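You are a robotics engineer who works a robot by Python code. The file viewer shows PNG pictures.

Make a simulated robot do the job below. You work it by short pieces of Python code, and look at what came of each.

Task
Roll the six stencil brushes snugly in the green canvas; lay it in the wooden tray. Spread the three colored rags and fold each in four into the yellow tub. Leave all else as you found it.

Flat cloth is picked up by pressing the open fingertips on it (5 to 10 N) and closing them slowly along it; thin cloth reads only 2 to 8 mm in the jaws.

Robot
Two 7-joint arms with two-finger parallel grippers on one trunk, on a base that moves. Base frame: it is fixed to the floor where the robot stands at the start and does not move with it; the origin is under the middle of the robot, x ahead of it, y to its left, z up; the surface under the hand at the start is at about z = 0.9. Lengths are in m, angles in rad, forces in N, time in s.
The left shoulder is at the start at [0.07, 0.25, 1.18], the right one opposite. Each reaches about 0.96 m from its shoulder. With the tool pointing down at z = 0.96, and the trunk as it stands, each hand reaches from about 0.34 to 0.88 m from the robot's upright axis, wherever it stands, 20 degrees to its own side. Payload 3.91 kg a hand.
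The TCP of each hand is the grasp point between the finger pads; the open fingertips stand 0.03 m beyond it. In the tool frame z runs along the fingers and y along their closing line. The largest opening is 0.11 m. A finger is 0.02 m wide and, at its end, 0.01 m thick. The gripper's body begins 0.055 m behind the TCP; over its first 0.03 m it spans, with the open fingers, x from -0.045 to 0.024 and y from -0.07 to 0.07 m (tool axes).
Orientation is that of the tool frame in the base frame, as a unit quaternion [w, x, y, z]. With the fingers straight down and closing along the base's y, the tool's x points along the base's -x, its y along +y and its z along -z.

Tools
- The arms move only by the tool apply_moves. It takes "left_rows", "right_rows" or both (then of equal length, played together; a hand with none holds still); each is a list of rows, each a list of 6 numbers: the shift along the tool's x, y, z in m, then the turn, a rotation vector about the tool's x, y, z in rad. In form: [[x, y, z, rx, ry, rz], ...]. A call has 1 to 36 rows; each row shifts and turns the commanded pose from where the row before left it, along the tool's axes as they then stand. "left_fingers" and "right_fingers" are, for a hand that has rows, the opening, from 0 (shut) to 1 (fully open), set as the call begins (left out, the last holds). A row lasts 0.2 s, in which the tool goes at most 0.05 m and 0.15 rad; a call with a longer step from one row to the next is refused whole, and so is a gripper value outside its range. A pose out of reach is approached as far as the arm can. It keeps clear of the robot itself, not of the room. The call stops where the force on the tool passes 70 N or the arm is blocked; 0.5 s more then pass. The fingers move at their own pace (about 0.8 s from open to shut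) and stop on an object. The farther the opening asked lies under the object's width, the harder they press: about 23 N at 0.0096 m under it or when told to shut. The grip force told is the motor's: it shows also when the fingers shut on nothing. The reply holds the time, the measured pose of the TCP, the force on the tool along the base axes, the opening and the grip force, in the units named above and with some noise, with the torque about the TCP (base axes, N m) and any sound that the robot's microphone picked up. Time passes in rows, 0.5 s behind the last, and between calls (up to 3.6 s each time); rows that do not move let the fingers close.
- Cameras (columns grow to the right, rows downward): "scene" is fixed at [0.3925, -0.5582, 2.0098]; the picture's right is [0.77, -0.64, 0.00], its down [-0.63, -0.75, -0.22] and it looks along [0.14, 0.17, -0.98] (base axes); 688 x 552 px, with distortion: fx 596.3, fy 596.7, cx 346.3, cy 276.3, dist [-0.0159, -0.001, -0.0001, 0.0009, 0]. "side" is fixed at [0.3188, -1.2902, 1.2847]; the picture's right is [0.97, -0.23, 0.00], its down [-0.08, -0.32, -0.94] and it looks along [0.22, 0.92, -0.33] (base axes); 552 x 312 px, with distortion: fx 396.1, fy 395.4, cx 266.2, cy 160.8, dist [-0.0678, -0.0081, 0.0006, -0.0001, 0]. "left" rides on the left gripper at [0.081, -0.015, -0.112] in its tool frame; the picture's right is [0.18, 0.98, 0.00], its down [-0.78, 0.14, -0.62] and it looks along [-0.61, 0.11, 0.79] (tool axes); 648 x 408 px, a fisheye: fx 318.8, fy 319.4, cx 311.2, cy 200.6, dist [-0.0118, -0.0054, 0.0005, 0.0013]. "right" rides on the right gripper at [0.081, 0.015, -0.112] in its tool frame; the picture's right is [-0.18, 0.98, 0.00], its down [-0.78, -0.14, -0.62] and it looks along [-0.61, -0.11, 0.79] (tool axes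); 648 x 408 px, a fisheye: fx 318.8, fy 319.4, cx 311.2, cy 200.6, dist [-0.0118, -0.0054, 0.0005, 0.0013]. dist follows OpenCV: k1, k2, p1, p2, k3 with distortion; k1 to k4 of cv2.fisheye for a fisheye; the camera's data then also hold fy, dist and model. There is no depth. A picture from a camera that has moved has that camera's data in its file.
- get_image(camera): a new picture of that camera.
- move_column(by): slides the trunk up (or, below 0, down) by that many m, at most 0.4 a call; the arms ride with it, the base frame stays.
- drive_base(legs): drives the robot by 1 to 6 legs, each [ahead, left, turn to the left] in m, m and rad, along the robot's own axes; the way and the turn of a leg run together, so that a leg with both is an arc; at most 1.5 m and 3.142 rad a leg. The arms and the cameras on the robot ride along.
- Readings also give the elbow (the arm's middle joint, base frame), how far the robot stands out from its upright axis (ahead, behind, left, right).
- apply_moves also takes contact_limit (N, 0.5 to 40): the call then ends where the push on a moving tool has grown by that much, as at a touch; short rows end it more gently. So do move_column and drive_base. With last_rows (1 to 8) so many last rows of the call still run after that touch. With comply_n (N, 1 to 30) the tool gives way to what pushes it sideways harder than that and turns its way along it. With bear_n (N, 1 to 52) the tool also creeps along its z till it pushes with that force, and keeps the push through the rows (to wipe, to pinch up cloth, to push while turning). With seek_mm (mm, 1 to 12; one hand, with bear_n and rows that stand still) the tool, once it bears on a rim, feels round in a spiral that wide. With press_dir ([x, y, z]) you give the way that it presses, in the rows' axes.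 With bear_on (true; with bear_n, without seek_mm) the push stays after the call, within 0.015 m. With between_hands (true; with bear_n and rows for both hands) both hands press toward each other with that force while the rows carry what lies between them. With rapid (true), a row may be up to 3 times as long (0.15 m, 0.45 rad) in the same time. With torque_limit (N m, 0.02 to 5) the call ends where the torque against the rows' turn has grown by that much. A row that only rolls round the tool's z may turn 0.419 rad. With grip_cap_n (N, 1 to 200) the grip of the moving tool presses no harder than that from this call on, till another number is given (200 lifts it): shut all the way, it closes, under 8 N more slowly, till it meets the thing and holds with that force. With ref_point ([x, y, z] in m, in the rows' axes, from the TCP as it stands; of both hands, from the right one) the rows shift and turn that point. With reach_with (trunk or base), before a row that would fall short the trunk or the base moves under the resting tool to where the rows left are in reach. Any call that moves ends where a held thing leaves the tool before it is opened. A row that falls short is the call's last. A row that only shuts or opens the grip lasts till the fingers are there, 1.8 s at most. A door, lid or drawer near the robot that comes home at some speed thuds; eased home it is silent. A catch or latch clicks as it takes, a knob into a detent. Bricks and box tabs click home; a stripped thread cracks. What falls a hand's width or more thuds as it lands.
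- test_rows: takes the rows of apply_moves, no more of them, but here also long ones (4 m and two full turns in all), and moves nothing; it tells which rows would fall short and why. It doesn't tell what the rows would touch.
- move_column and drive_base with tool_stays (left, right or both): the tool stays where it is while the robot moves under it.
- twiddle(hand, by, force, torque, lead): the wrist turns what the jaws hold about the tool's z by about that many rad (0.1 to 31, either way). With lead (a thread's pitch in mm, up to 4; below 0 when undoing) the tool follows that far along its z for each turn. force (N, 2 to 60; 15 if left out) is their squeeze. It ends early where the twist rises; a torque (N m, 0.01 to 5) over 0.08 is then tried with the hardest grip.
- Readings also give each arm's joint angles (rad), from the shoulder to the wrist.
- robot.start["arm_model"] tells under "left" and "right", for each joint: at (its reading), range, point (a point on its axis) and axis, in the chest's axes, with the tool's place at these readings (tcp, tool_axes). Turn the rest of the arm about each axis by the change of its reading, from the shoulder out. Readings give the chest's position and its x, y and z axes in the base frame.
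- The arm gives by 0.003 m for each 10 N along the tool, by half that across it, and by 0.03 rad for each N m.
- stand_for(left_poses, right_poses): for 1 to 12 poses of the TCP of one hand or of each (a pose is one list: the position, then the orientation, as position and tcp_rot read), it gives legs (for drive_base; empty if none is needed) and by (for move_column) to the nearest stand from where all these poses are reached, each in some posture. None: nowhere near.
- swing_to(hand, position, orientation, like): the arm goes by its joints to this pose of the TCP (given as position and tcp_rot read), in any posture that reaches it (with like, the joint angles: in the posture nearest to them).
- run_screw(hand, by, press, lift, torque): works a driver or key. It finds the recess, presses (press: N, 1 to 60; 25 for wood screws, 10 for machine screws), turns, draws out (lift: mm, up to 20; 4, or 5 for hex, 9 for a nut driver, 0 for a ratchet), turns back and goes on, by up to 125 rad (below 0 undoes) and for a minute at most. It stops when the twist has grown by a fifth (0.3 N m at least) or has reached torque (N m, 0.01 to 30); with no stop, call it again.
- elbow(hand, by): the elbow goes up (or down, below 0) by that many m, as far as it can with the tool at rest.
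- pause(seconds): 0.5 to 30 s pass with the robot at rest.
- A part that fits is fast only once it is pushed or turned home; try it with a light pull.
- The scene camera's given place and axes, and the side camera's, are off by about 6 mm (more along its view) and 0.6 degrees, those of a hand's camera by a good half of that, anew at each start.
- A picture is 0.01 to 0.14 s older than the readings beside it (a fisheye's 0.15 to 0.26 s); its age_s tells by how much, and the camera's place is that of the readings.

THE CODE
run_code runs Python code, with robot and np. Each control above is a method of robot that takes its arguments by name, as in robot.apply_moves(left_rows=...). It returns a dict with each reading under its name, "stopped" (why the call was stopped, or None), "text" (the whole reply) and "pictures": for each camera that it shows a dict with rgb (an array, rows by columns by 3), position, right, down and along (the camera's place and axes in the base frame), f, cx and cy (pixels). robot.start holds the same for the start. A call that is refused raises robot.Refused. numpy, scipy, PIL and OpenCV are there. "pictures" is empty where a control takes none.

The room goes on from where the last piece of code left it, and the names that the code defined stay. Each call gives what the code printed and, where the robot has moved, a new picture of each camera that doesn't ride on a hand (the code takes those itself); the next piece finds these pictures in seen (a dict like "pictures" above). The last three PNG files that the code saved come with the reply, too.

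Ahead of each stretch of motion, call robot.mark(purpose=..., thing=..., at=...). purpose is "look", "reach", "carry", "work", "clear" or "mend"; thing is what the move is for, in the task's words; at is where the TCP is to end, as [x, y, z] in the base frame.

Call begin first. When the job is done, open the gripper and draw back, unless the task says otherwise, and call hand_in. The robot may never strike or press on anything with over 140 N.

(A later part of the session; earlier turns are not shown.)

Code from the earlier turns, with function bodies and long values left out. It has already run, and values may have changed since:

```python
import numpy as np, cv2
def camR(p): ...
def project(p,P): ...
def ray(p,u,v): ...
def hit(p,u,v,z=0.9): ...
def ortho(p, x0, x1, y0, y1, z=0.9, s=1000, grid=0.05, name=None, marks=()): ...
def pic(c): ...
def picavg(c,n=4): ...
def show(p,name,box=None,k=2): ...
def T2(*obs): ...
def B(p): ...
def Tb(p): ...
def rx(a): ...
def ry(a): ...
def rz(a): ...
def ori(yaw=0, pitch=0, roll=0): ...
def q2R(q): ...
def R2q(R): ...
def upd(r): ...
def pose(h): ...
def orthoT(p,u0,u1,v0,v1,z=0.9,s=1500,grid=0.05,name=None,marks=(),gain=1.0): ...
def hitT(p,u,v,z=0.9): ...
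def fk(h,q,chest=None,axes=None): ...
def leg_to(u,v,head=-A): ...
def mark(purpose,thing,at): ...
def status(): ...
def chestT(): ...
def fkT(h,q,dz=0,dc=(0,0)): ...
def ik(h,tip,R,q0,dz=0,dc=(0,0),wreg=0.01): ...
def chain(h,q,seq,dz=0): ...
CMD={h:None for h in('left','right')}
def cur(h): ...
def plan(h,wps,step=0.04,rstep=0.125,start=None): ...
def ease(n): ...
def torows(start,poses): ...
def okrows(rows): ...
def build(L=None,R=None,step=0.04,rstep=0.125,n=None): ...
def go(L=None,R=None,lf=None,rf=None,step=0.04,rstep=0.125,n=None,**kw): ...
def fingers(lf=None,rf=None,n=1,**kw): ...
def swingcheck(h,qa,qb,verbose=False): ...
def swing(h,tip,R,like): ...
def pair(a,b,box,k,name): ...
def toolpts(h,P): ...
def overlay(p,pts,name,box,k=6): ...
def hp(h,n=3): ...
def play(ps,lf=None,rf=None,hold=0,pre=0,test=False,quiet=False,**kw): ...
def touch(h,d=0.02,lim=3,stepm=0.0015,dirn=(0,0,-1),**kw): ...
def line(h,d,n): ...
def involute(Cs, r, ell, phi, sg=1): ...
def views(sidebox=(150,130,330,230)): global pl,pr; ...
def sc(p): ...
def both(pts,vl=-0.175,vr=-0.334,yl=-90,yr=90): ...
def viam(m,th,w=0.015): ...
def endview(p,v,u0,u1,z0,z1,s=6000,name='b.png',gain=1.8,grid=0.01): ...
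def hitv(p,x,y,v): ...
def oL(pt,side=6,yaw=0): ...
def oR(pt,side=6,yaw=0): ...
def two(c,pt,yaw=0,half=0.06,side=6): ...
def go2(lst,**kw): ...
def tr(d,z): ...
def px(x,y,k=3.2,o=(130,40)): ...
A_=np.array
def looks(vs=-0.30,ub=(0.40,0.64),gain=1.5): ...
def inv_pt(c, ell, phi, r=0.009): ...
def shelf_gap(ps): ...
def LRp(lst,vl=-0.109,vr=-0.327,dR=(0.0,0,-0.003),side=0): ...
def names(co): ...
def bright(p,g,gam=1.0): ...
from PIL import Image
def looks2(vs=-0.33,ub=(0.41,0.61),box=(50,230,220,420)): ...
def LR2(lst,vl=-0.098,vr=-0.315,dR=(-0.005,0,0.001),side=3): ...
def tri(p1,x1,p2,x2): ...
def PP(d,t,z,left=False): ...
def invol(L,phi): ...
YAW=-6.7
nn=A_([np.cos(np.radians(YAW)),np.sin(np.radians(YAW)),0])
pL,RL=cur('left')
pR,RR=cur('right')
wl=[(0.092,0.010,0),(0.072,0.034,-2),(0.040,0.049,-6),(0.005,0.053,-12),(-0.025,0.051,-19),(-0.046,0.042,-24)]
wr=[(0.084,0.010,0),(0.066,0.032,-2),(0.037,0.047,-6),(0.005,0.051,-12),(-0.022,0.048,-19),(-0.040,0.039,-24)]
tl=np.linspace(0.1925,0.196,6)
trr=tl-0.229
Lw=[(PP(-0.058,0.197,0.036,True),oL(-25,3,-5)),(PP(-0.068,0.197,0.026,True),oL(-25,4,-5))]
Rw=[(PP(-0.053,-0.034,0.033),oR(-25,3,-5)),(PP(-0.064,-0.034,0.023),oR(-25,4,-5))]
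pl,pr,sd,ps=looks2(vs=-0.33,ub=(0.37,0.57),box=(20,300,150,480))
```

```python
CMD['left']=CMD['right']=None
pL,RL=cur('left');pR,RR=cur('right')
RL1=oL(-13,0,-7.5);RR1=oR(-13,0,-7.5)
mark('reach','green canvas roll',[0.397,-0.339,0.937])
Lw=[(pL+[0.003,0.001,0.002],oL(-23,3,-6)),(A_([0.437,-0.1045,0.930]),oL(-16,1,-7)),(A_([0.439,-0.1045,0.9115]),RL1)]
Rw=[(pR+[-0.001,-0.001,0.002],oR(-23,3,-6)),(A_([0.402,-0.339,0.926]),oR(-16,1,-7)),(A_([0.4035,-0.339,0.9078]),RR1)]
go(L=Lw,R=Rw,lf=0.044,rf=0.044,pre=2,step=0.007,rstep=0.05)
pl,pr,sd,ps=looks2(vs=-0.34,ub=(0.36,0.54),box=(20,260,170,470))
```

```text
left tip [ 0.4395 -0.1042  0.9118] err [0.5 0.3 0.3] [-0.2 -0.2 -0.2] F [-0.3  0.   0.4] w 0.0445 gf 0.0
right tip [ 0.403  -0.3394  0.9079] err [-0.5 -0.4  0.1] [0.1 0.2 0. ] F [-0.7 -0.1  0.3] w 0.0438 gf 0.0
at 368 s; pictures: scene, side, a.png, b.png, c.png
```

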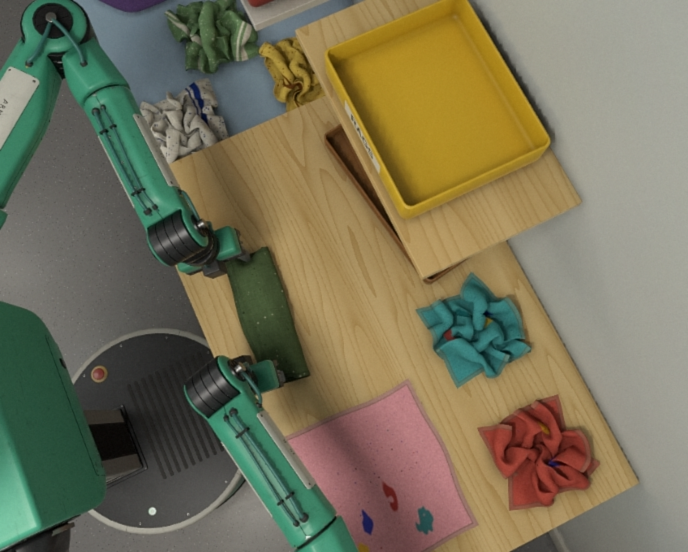

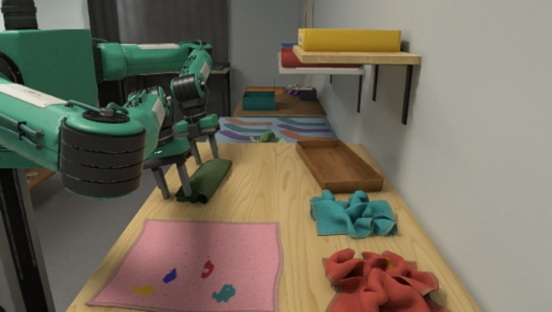

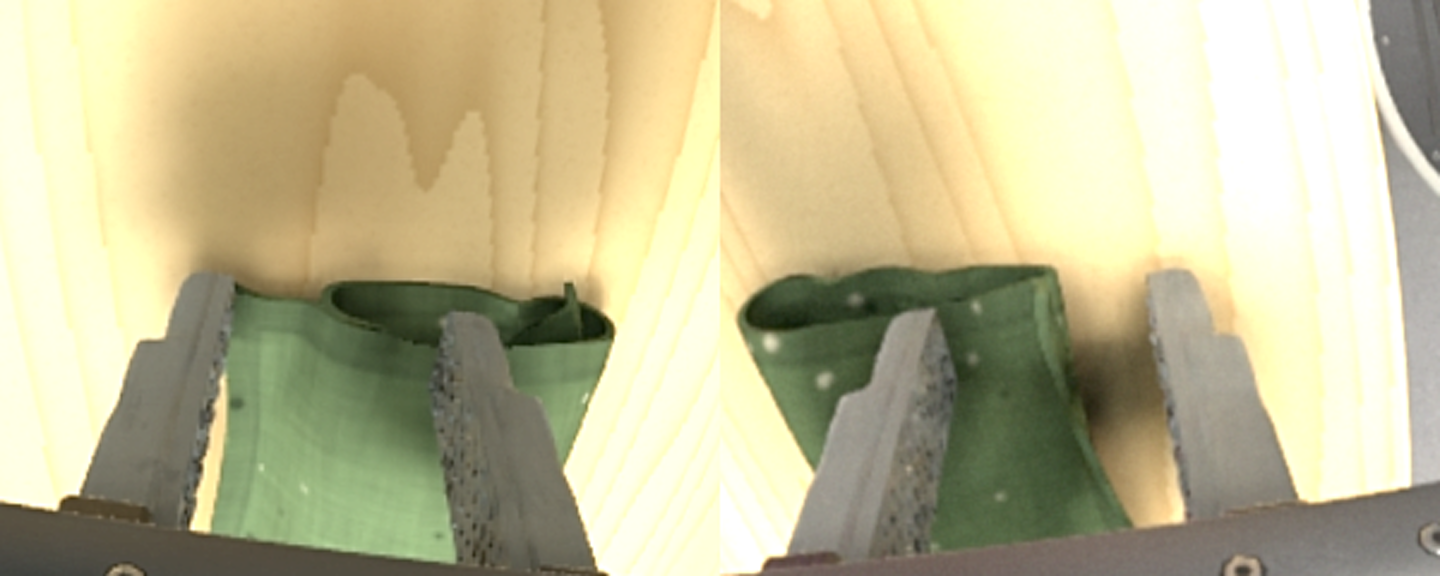

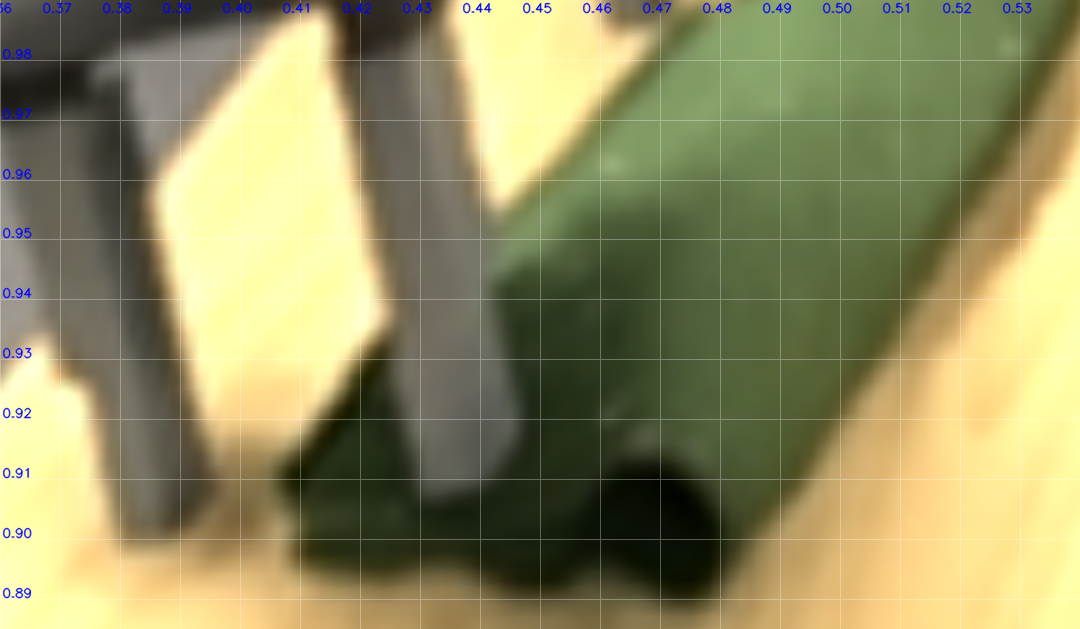

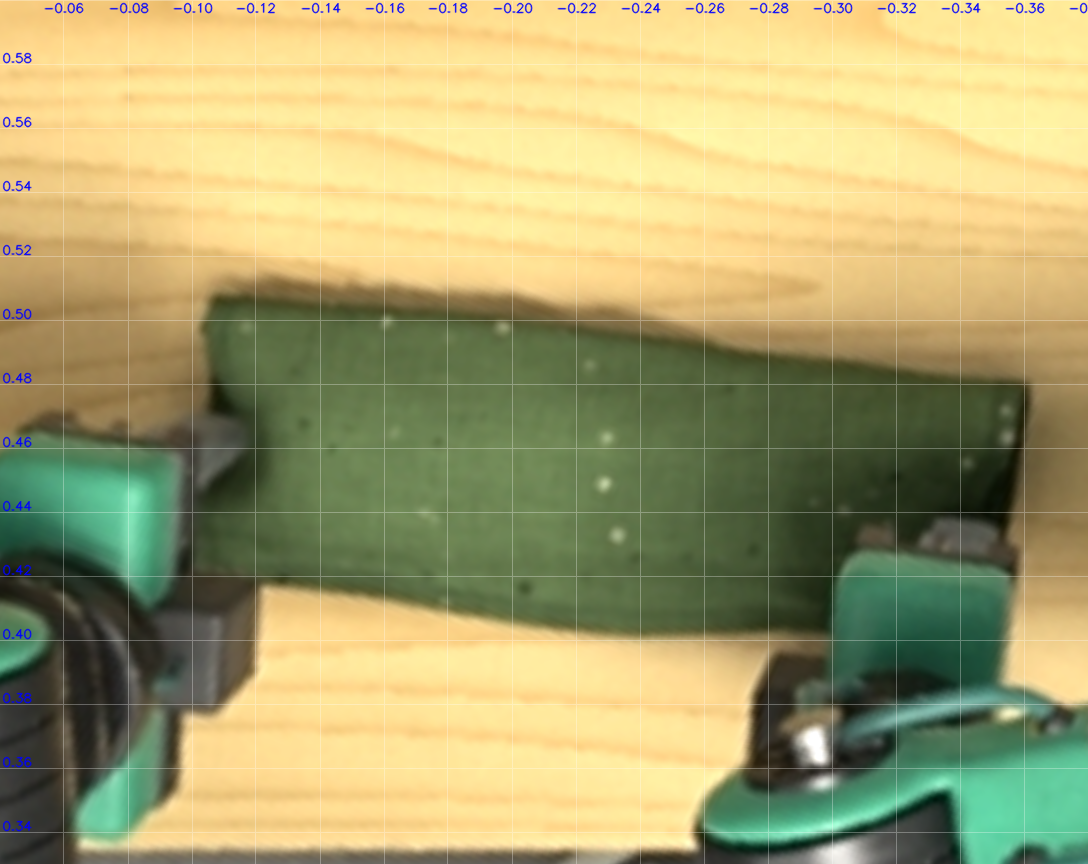

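```python
n7=A_([np.cos(np.radians(-7.5)),np.sin(np.radians(-7.5)),0]); t7=A_([-n7[1],n7[0],0])
CMD['left']=CMD['right']=None
play({'left':line('left',n7*0.013+[0,0,-0.002],9),'right':line('right',n7*0.013+[0,0,-0.002],9)},lf=0,rf=0,grip_cap_n=7.5,hold=1)
fingers(lf=0,rf=0,n=2,grip_cap_n=25)
pl,pr,sd,ps=looks2(vs=-0.34,ub=(0.36,0.54),box=(40,240,200,440))
```

```text
left tip [ 0.4527 -0.1062  0.91  ] err [ 0.3 -0.3  0.2] [ 0.4 -0.  -0. ] F [-0.5 -0.5  0.1] w 0.0042 gf 10.7
right tip [ 0.417  -0.3413  0.9063] err [ 1.1 -0.2  0.4] [0.1 0.1 0. ] F [-0.3  0.1  0.3] w 0.0082 gf 5.5
left tip [ 0.4533 -0.1061  0.9107] err [0.6 0.1 0.7] [-0.2  0.1  0.1] F [-0.7 -0.4  0.7] w 0.0037 gf 22.7
right tip [ 0.4165 -0.3411  0.9068] err [-0.5  0.2  0.4] [-0.2 -0.2  0. ] F [-0.3  0.   0.4] w 0.0067 gf 14.7
at 371 s; pictures: scene, side, a.png, b.png, c.png
```

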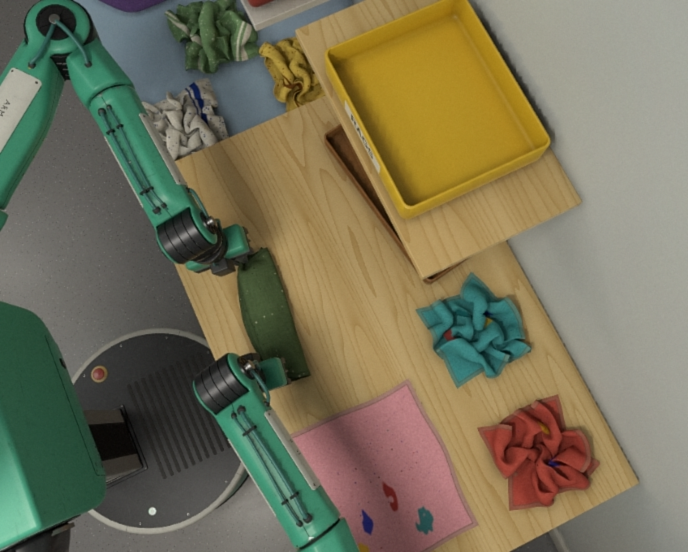

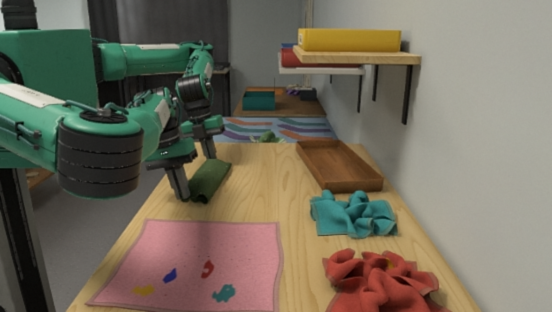

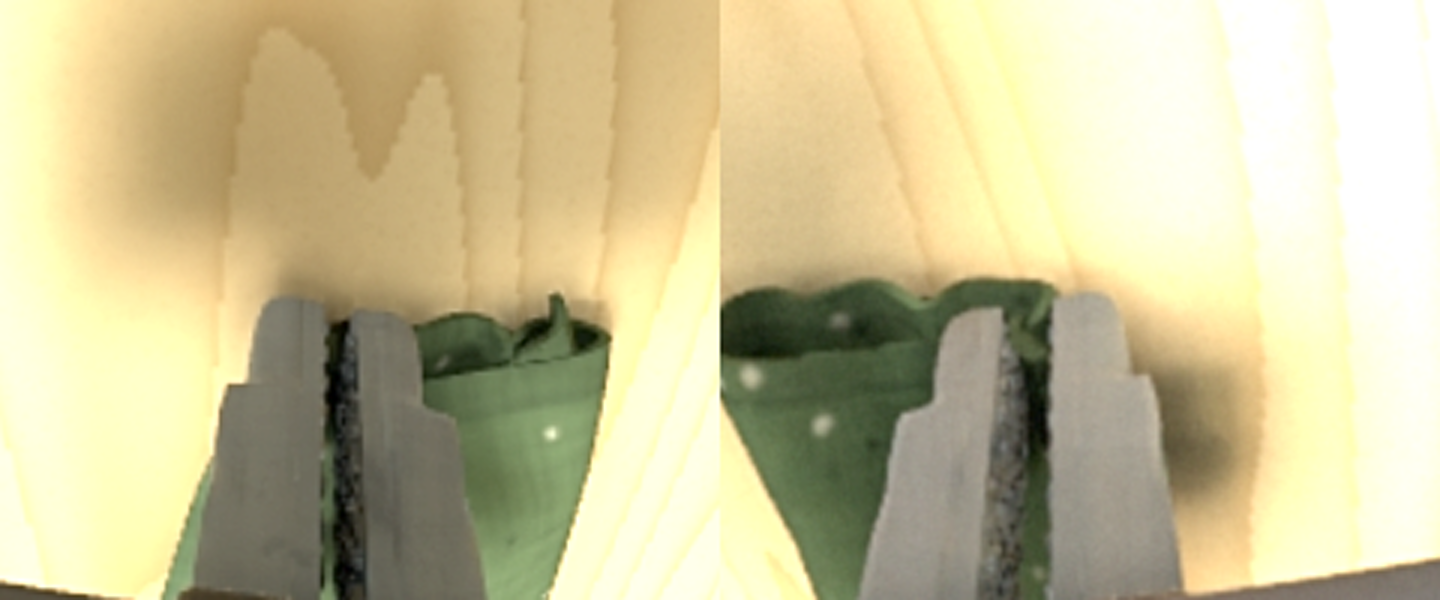

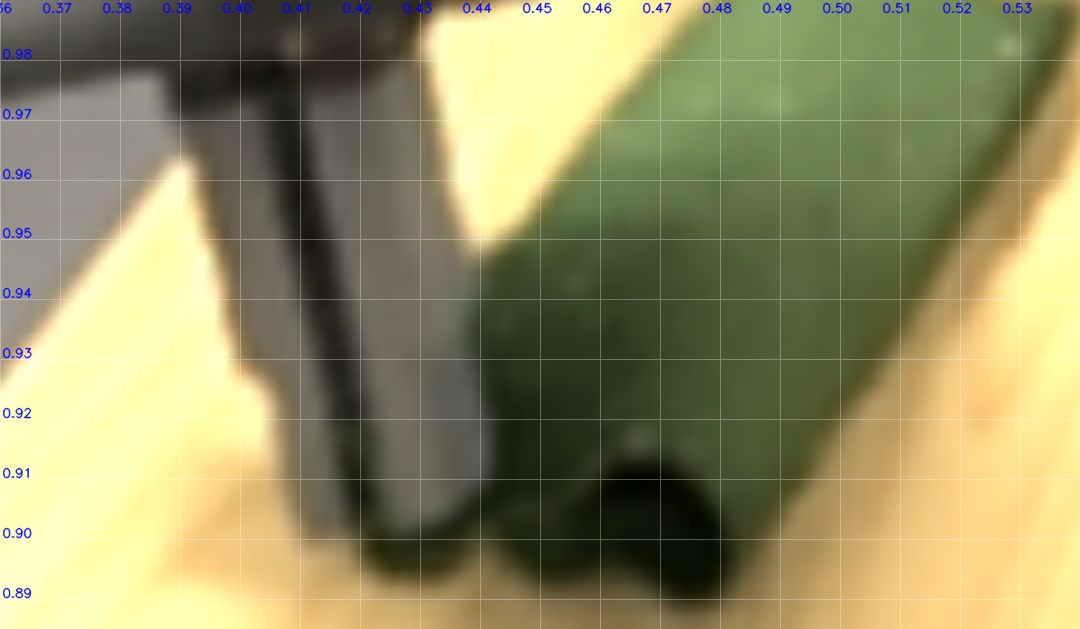

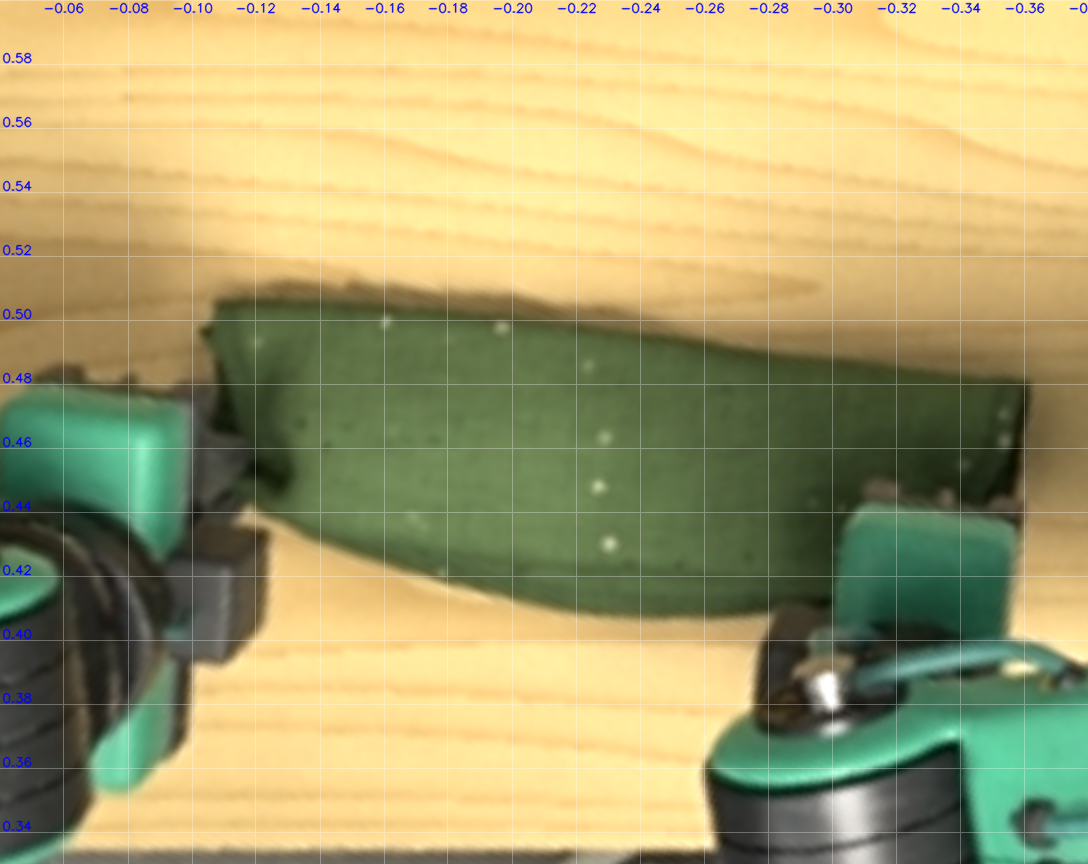

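```python
CMD['left']=CMD['right']=None
pL,RL=cur('left');pR,RR=cur('right')
mark('carry','green canvas roll',[0.42,-0.341,0.955])
go(L=[(pL+[0,0,0.016],RL)],R=[(pR+[0,0,0.016],RR)],step=0.005)
pl=hp('left',8);pr=hp('right',8);sd=picavg('side',6)
Image.fromarray(cv2.resize(np.hstack([bright(pl,2.0,0.7)['rgb'][90:210,250:410],bright(pr,2.0,0.7)['rgb'][90:210,220:380]]),None,fx=4.7,fy=4.7,interpolation=cv2.INTER_CUBIC)).save('a.png')
show(bright(sd,2.2,0.8),'c.png',(160,140,250,215),10)
```

```text
left tip [ 0.4524 -0.106   0.9259] err [-0.9  0.1 -0.8] [ 0.   0.  -0.2] F [-0.4 -0.3  0.1] w 0.0037 gf 22.4
right tip [ 0.4165 -0.3409  0.9221] err [ 0.   0.2 -0.7] [-0.  0.  0.] F [-0.4 -0.3  0.1] w 0.0067 gf 14.8
at 373 s; pictures: scene, side, a.png, c.png
```

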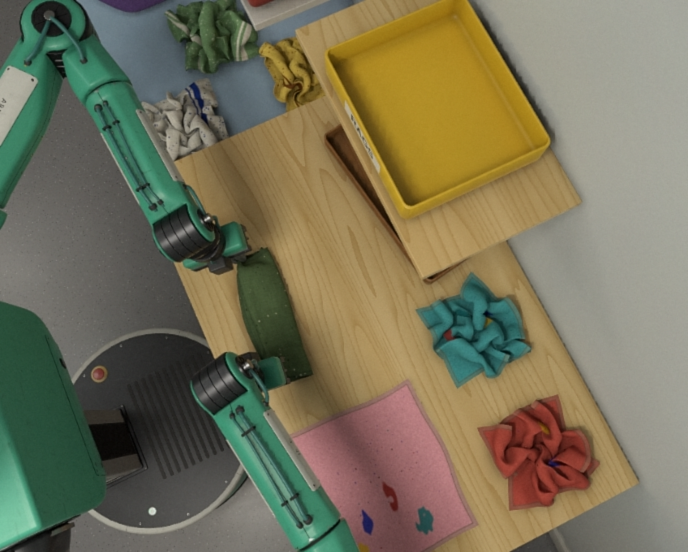

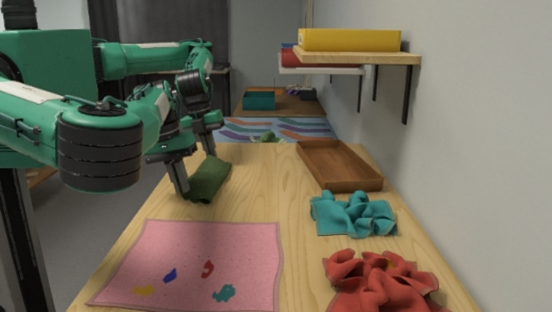

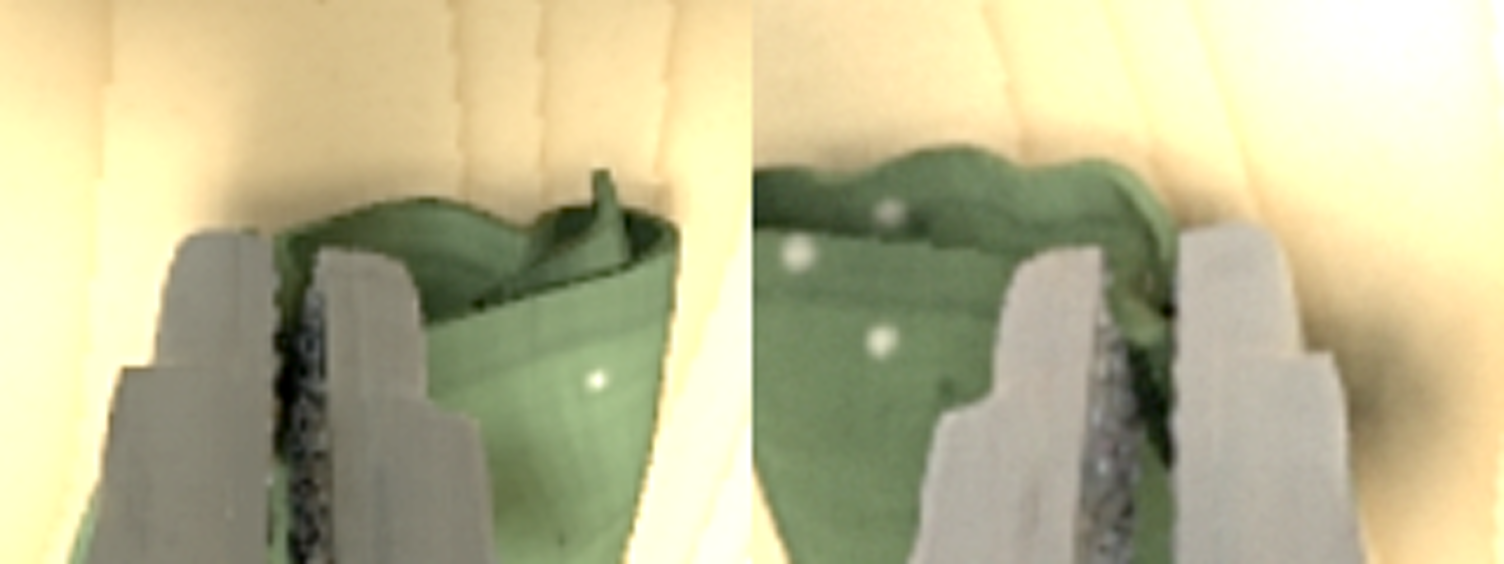

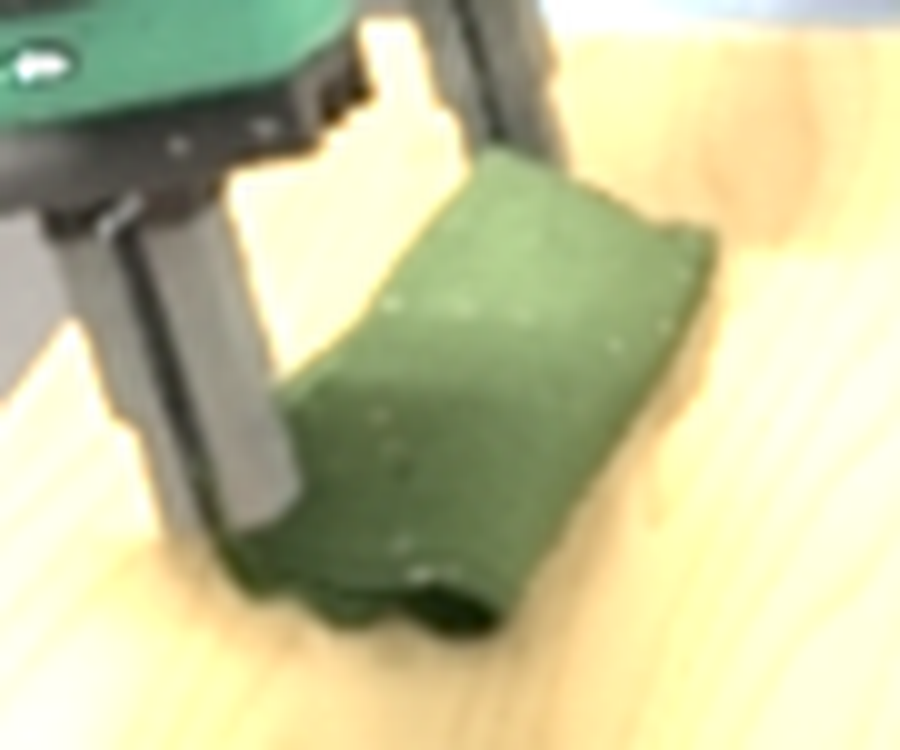

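```python
CMD['left']=CMD['right']=None
pL,RL=cur('left');pR,RR=cur('right')
st=[(0.008,0.016,-14),(0.020,0.034,-16),(0.030,0.054,-19)]
go(L=[(pL+n7*d+t7*0.0005*(i+1)+[0,0,z],oL(pt,0,-7.5)) for i,(d,z,pt) in enumerate(st)],R=[(pR+n7*d-t7*0.0005*(i+1)+[0,0,z],oR(pt,0,-7.5)) for i,(d,z,pt) in enumerate(st)],step=0.007)
pl=hp('left',8);pr=hp('right',8);sd=picavg('side',6)
Image.fromarray(cv2.resize(np.hstack([bright(pl,2.0,0.7)['rgb'][50:230,230:430],bright(pr,2.0,0.7)['rgb'][50:230,200:400]]),None,fx=3.8,fy=3.8,interpolation=cv2.INTER_CUBIC)).save('a.png')
endview(sd,-0.34,0.39,0.57,0.885,1.02,s=6000,name='b.png',gain=2.2)
```

```text
left tip [ 0.4828 -0.108   0.9804] err [0.4 0.5 0.5] [ 0.2 -0.1  0.3] F [-0.3 -0.5 -0.5] w 0.0035 gf 23.1
right tip [ 0.446  -0.3467  0.9765] err [-0.1 -0.4  0.4] [ 0.2  0.2 -0.2] F [-0.4 -0.1 -0.4] w 0.0067 gf 14.2
at 375 s; pictures: scene, side, a.png, b.png
```

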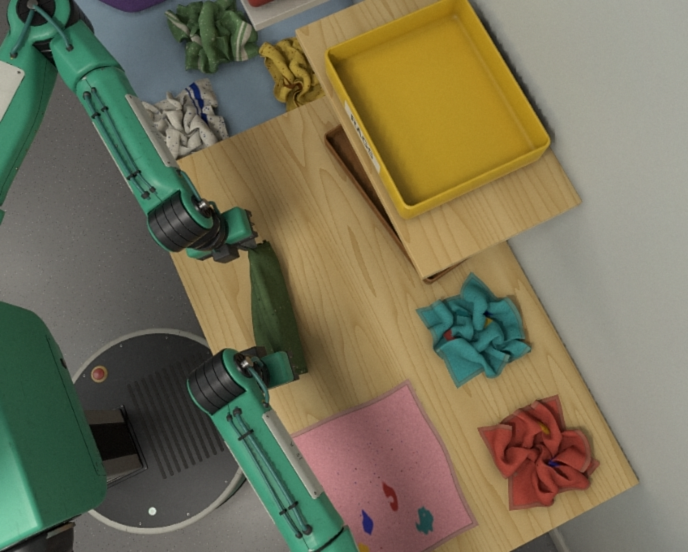

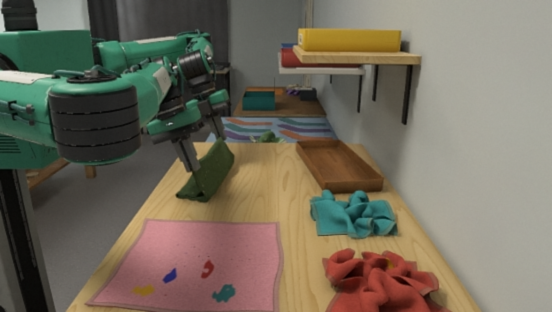

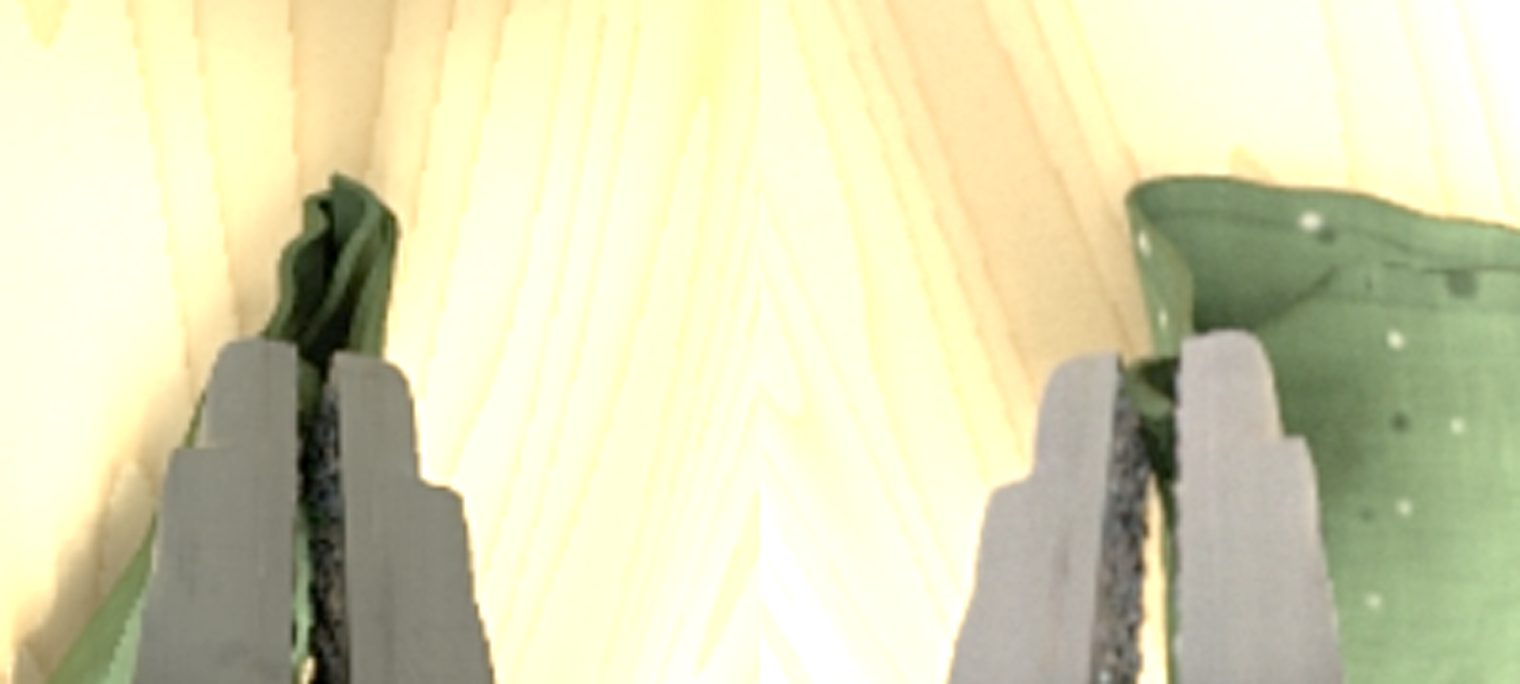

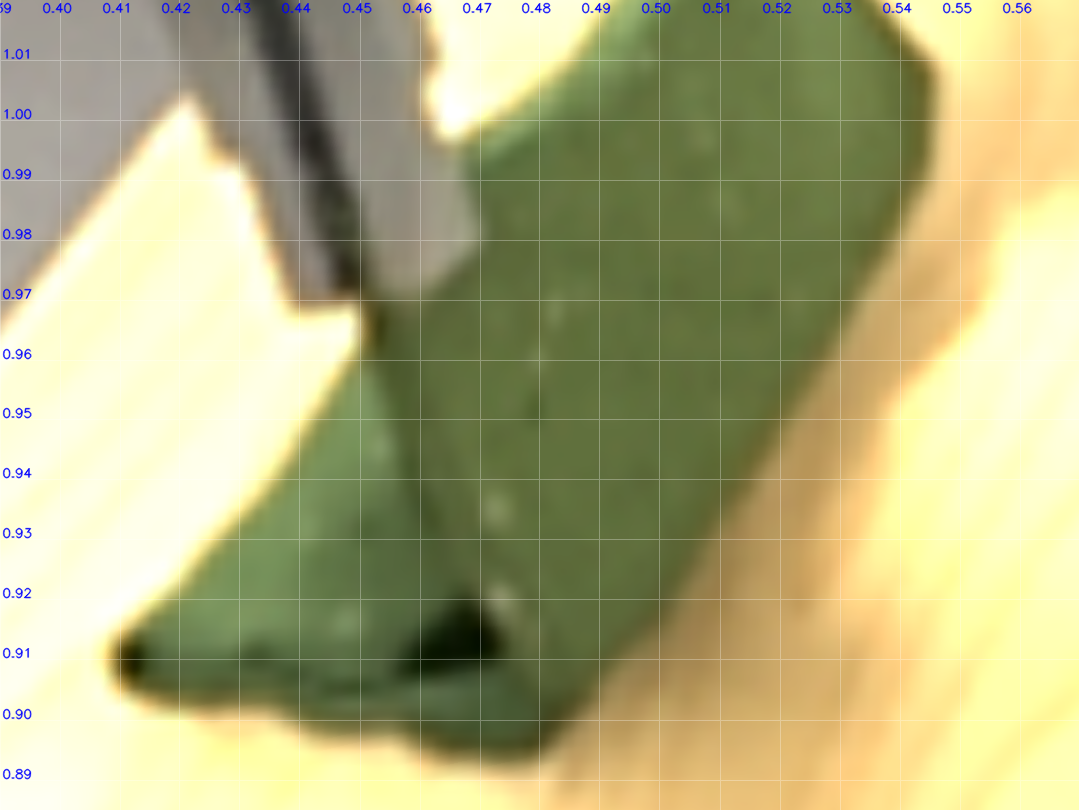

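```python
ps=sc(picavg('scene',4))
orthoT(ps,0.36,0.58,-0.40,-0.06,0.92,3400,0.02,'c.png',gain=1.7)
show(bright(pr,1.8,0.8),'a.png',(180,30,560,300),3)
show(bright(pl,1.8,0.8),'b.png',(150,30,480,300),3)
```

```text
at 375 s; pictures: c.png, a.png, b.png
```

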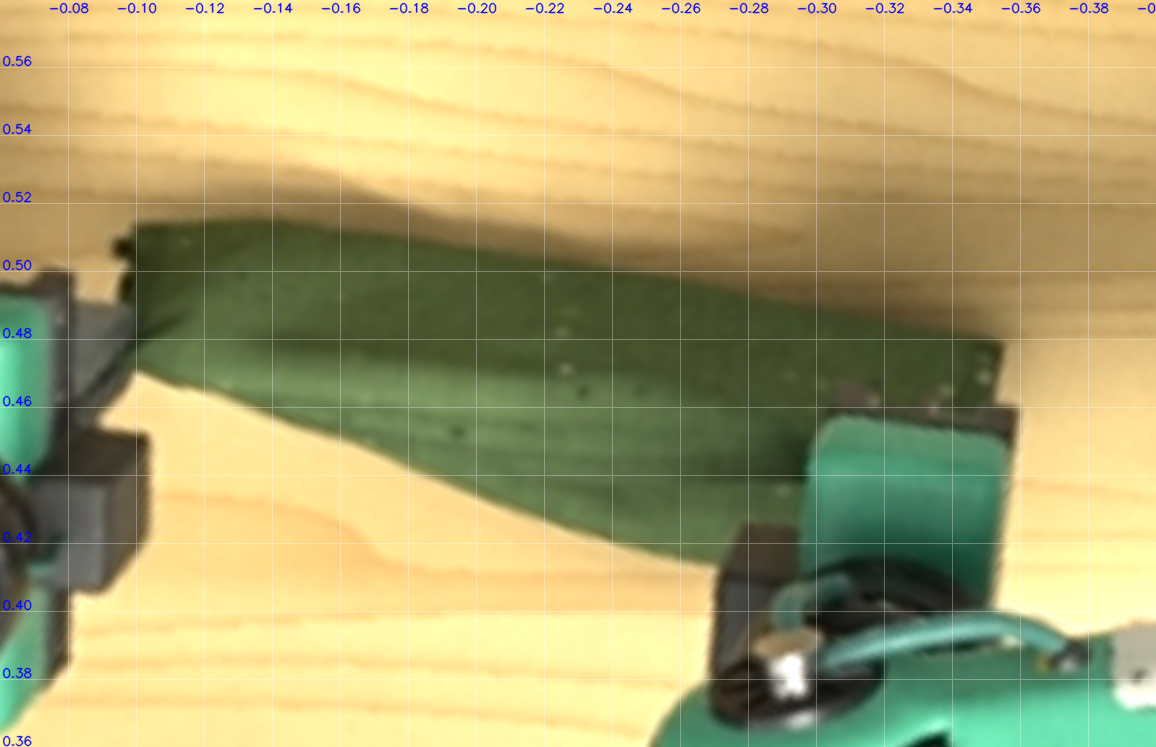

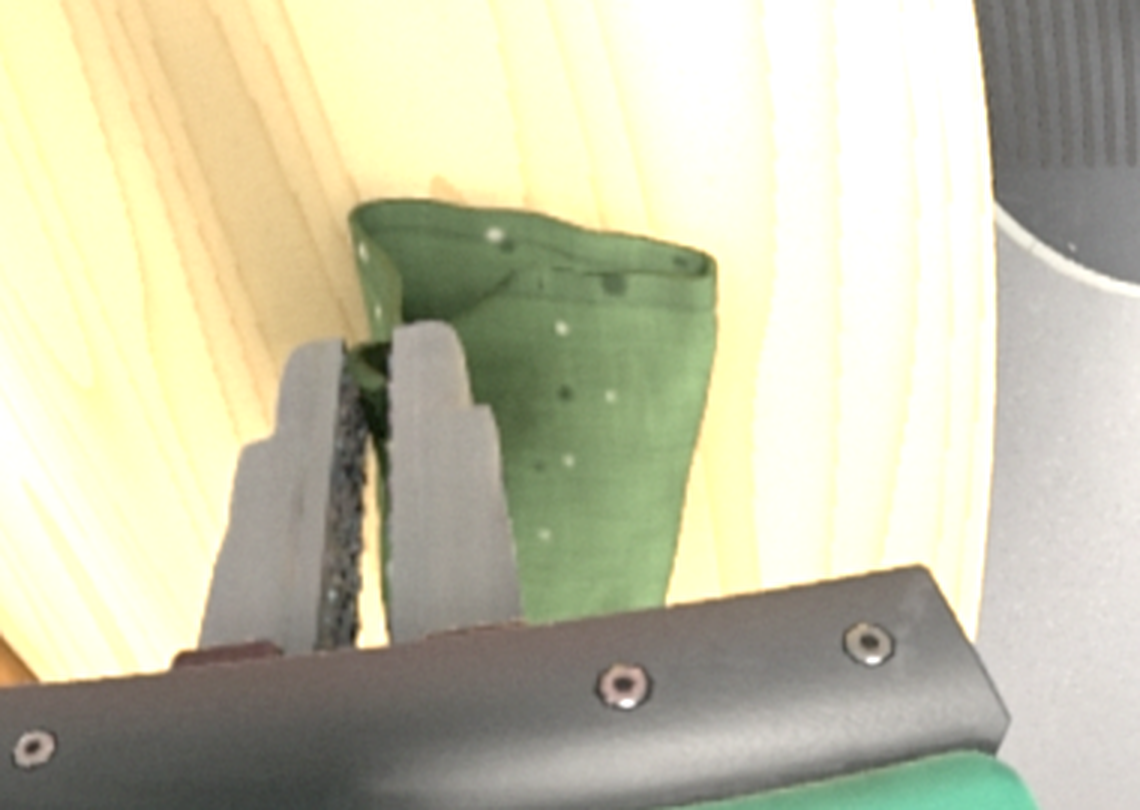

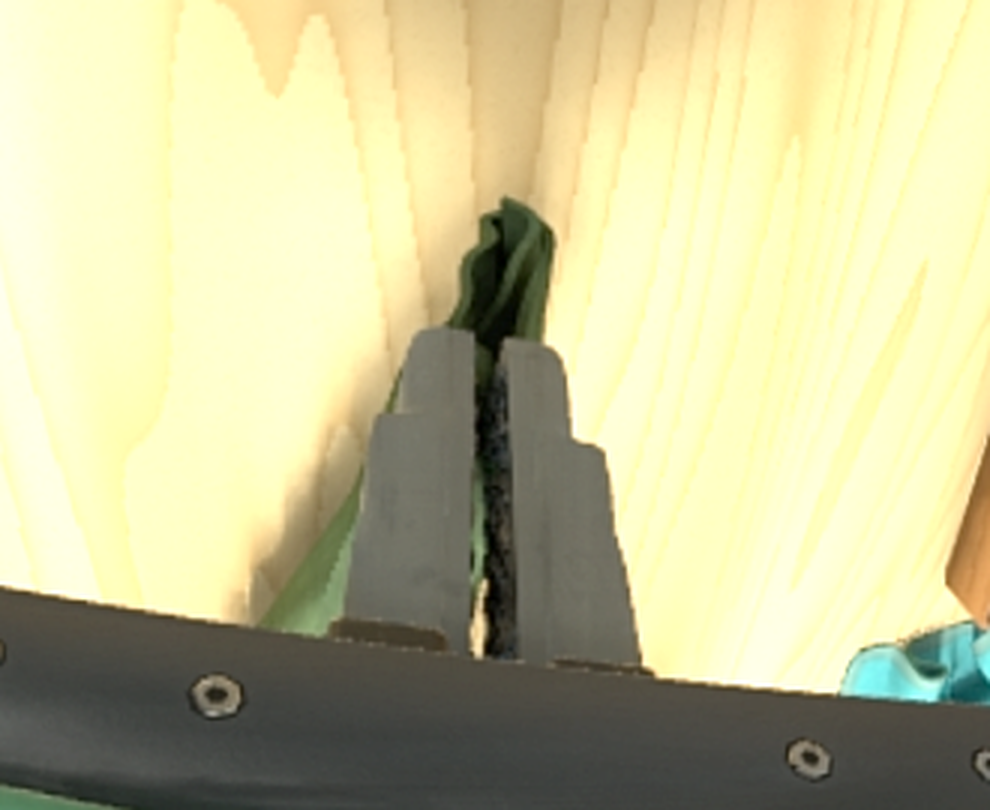

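```python
CMD['left']=CMD['right']=None
mark('mend','green canvas roll',[0.40,-0.340,0.95])
Lw=[(A_([0.472,-0.107,0.962]),oL(-17,0,-7.5)),(A_([0.461,-0.106,0.945]),oL(-15,0,-7.5)),(A_([0.452,-0.1055,0.932]),oL(-14,0,-7.5))]
Rw=[(A_([0.428,-0.344,0.961]),oR(-19,0,-7.5)),(A_([0.413,-0.342,0.942]),oR(-19,0,-7.5)),(A_([0.404,-0.341,0.924]),oR(-19,0,-7.5))]
go(L=Lw,R=Rw,step=0.01)
pl,pr,sd,ps=looks2(vs=-0.34,ub=(0.36,0.54),box=(40,240,200,440))
```

```text
left tip [ 0.4524 -0.1057  0.9317] err [ 0.4 -0.2 -0.3] [-0.1 -0.2 -0. ] F [-0.4 -0.3  0.2] w 0.0035 gf 22.8
right tip [ 0.4043 -0.3412  0.9239] err [ 0.3 -0.2 -0.1] [ 0.  -0.2  0.3] F [-0.   0.1  0. ] w 0.0067 gf 14.5
at 377 s; pictures: scene, side, a.png, b.png, c.png
```

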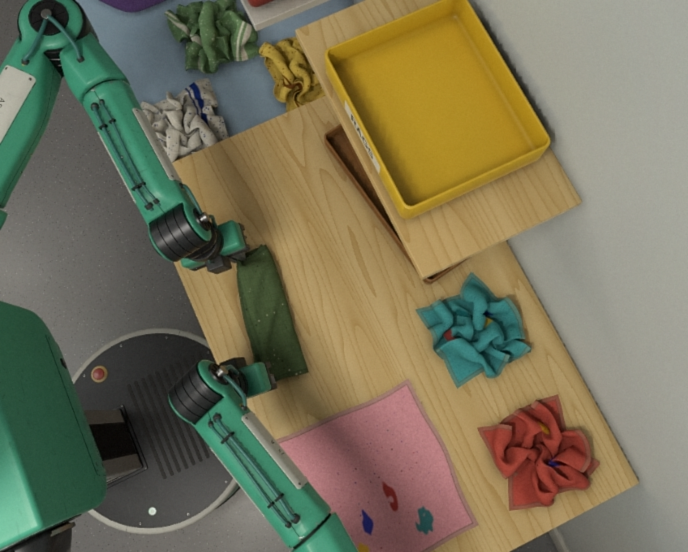

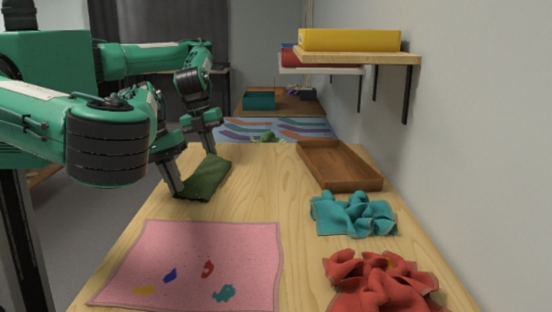

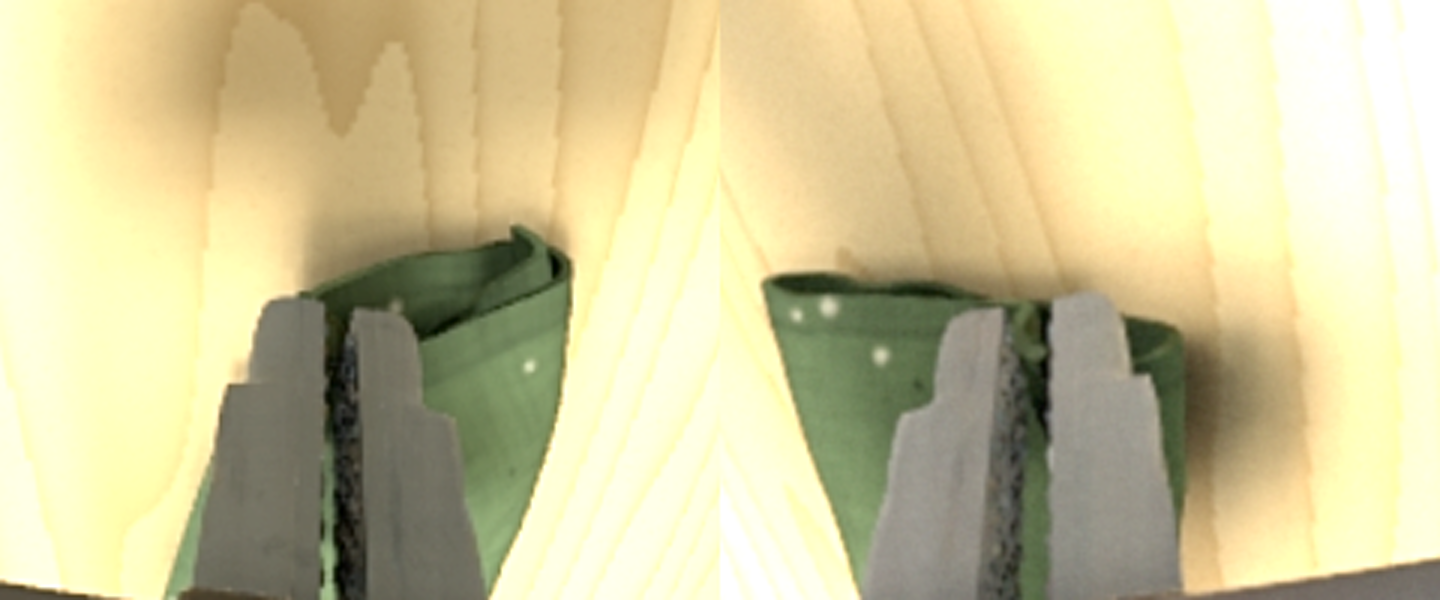

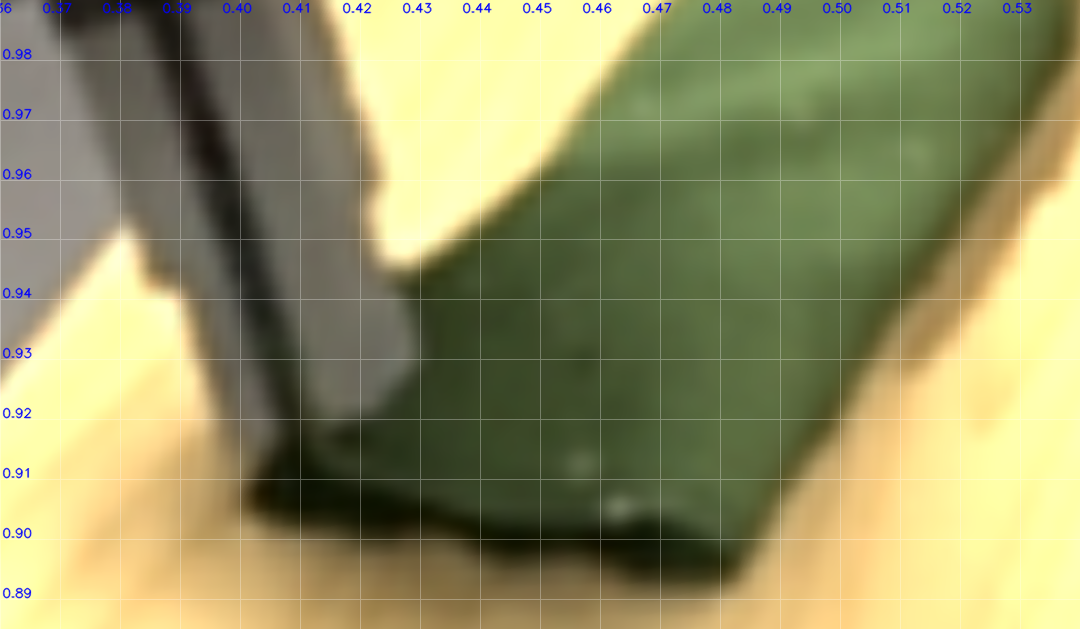

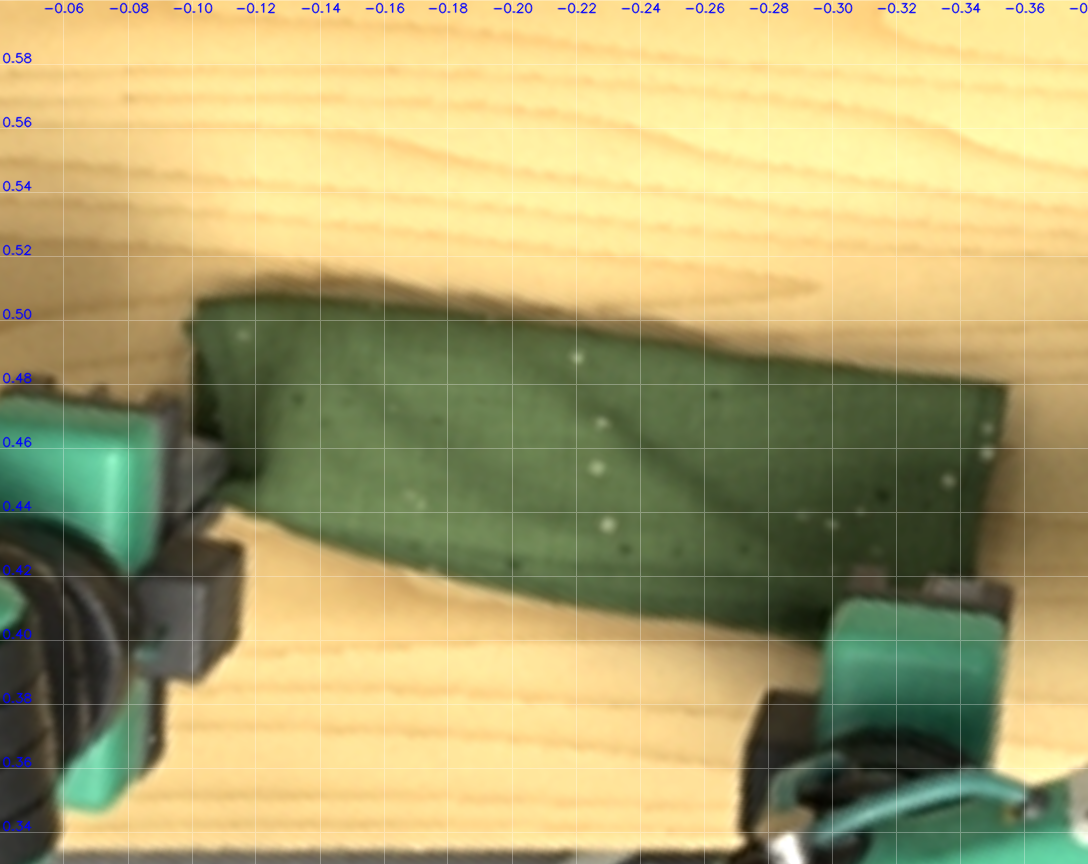

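```python
orthoT(pr,0.36,0.50,-0.39,-0.27,0.907,6000,0.01,'b.png',gain=2.2)
print(Tb(pr['position']))
show(bright(pr,2.0,0.7),'a.png',(200,90,400,220),7)
show(bright(sd,2.2,0.7),'c.png',(160,160,230,210),14)
```

```text
[ 0.33378581 -0.41318771  1.0529    ]
at 377 s; pictures: b.png, a.png, c.png
```

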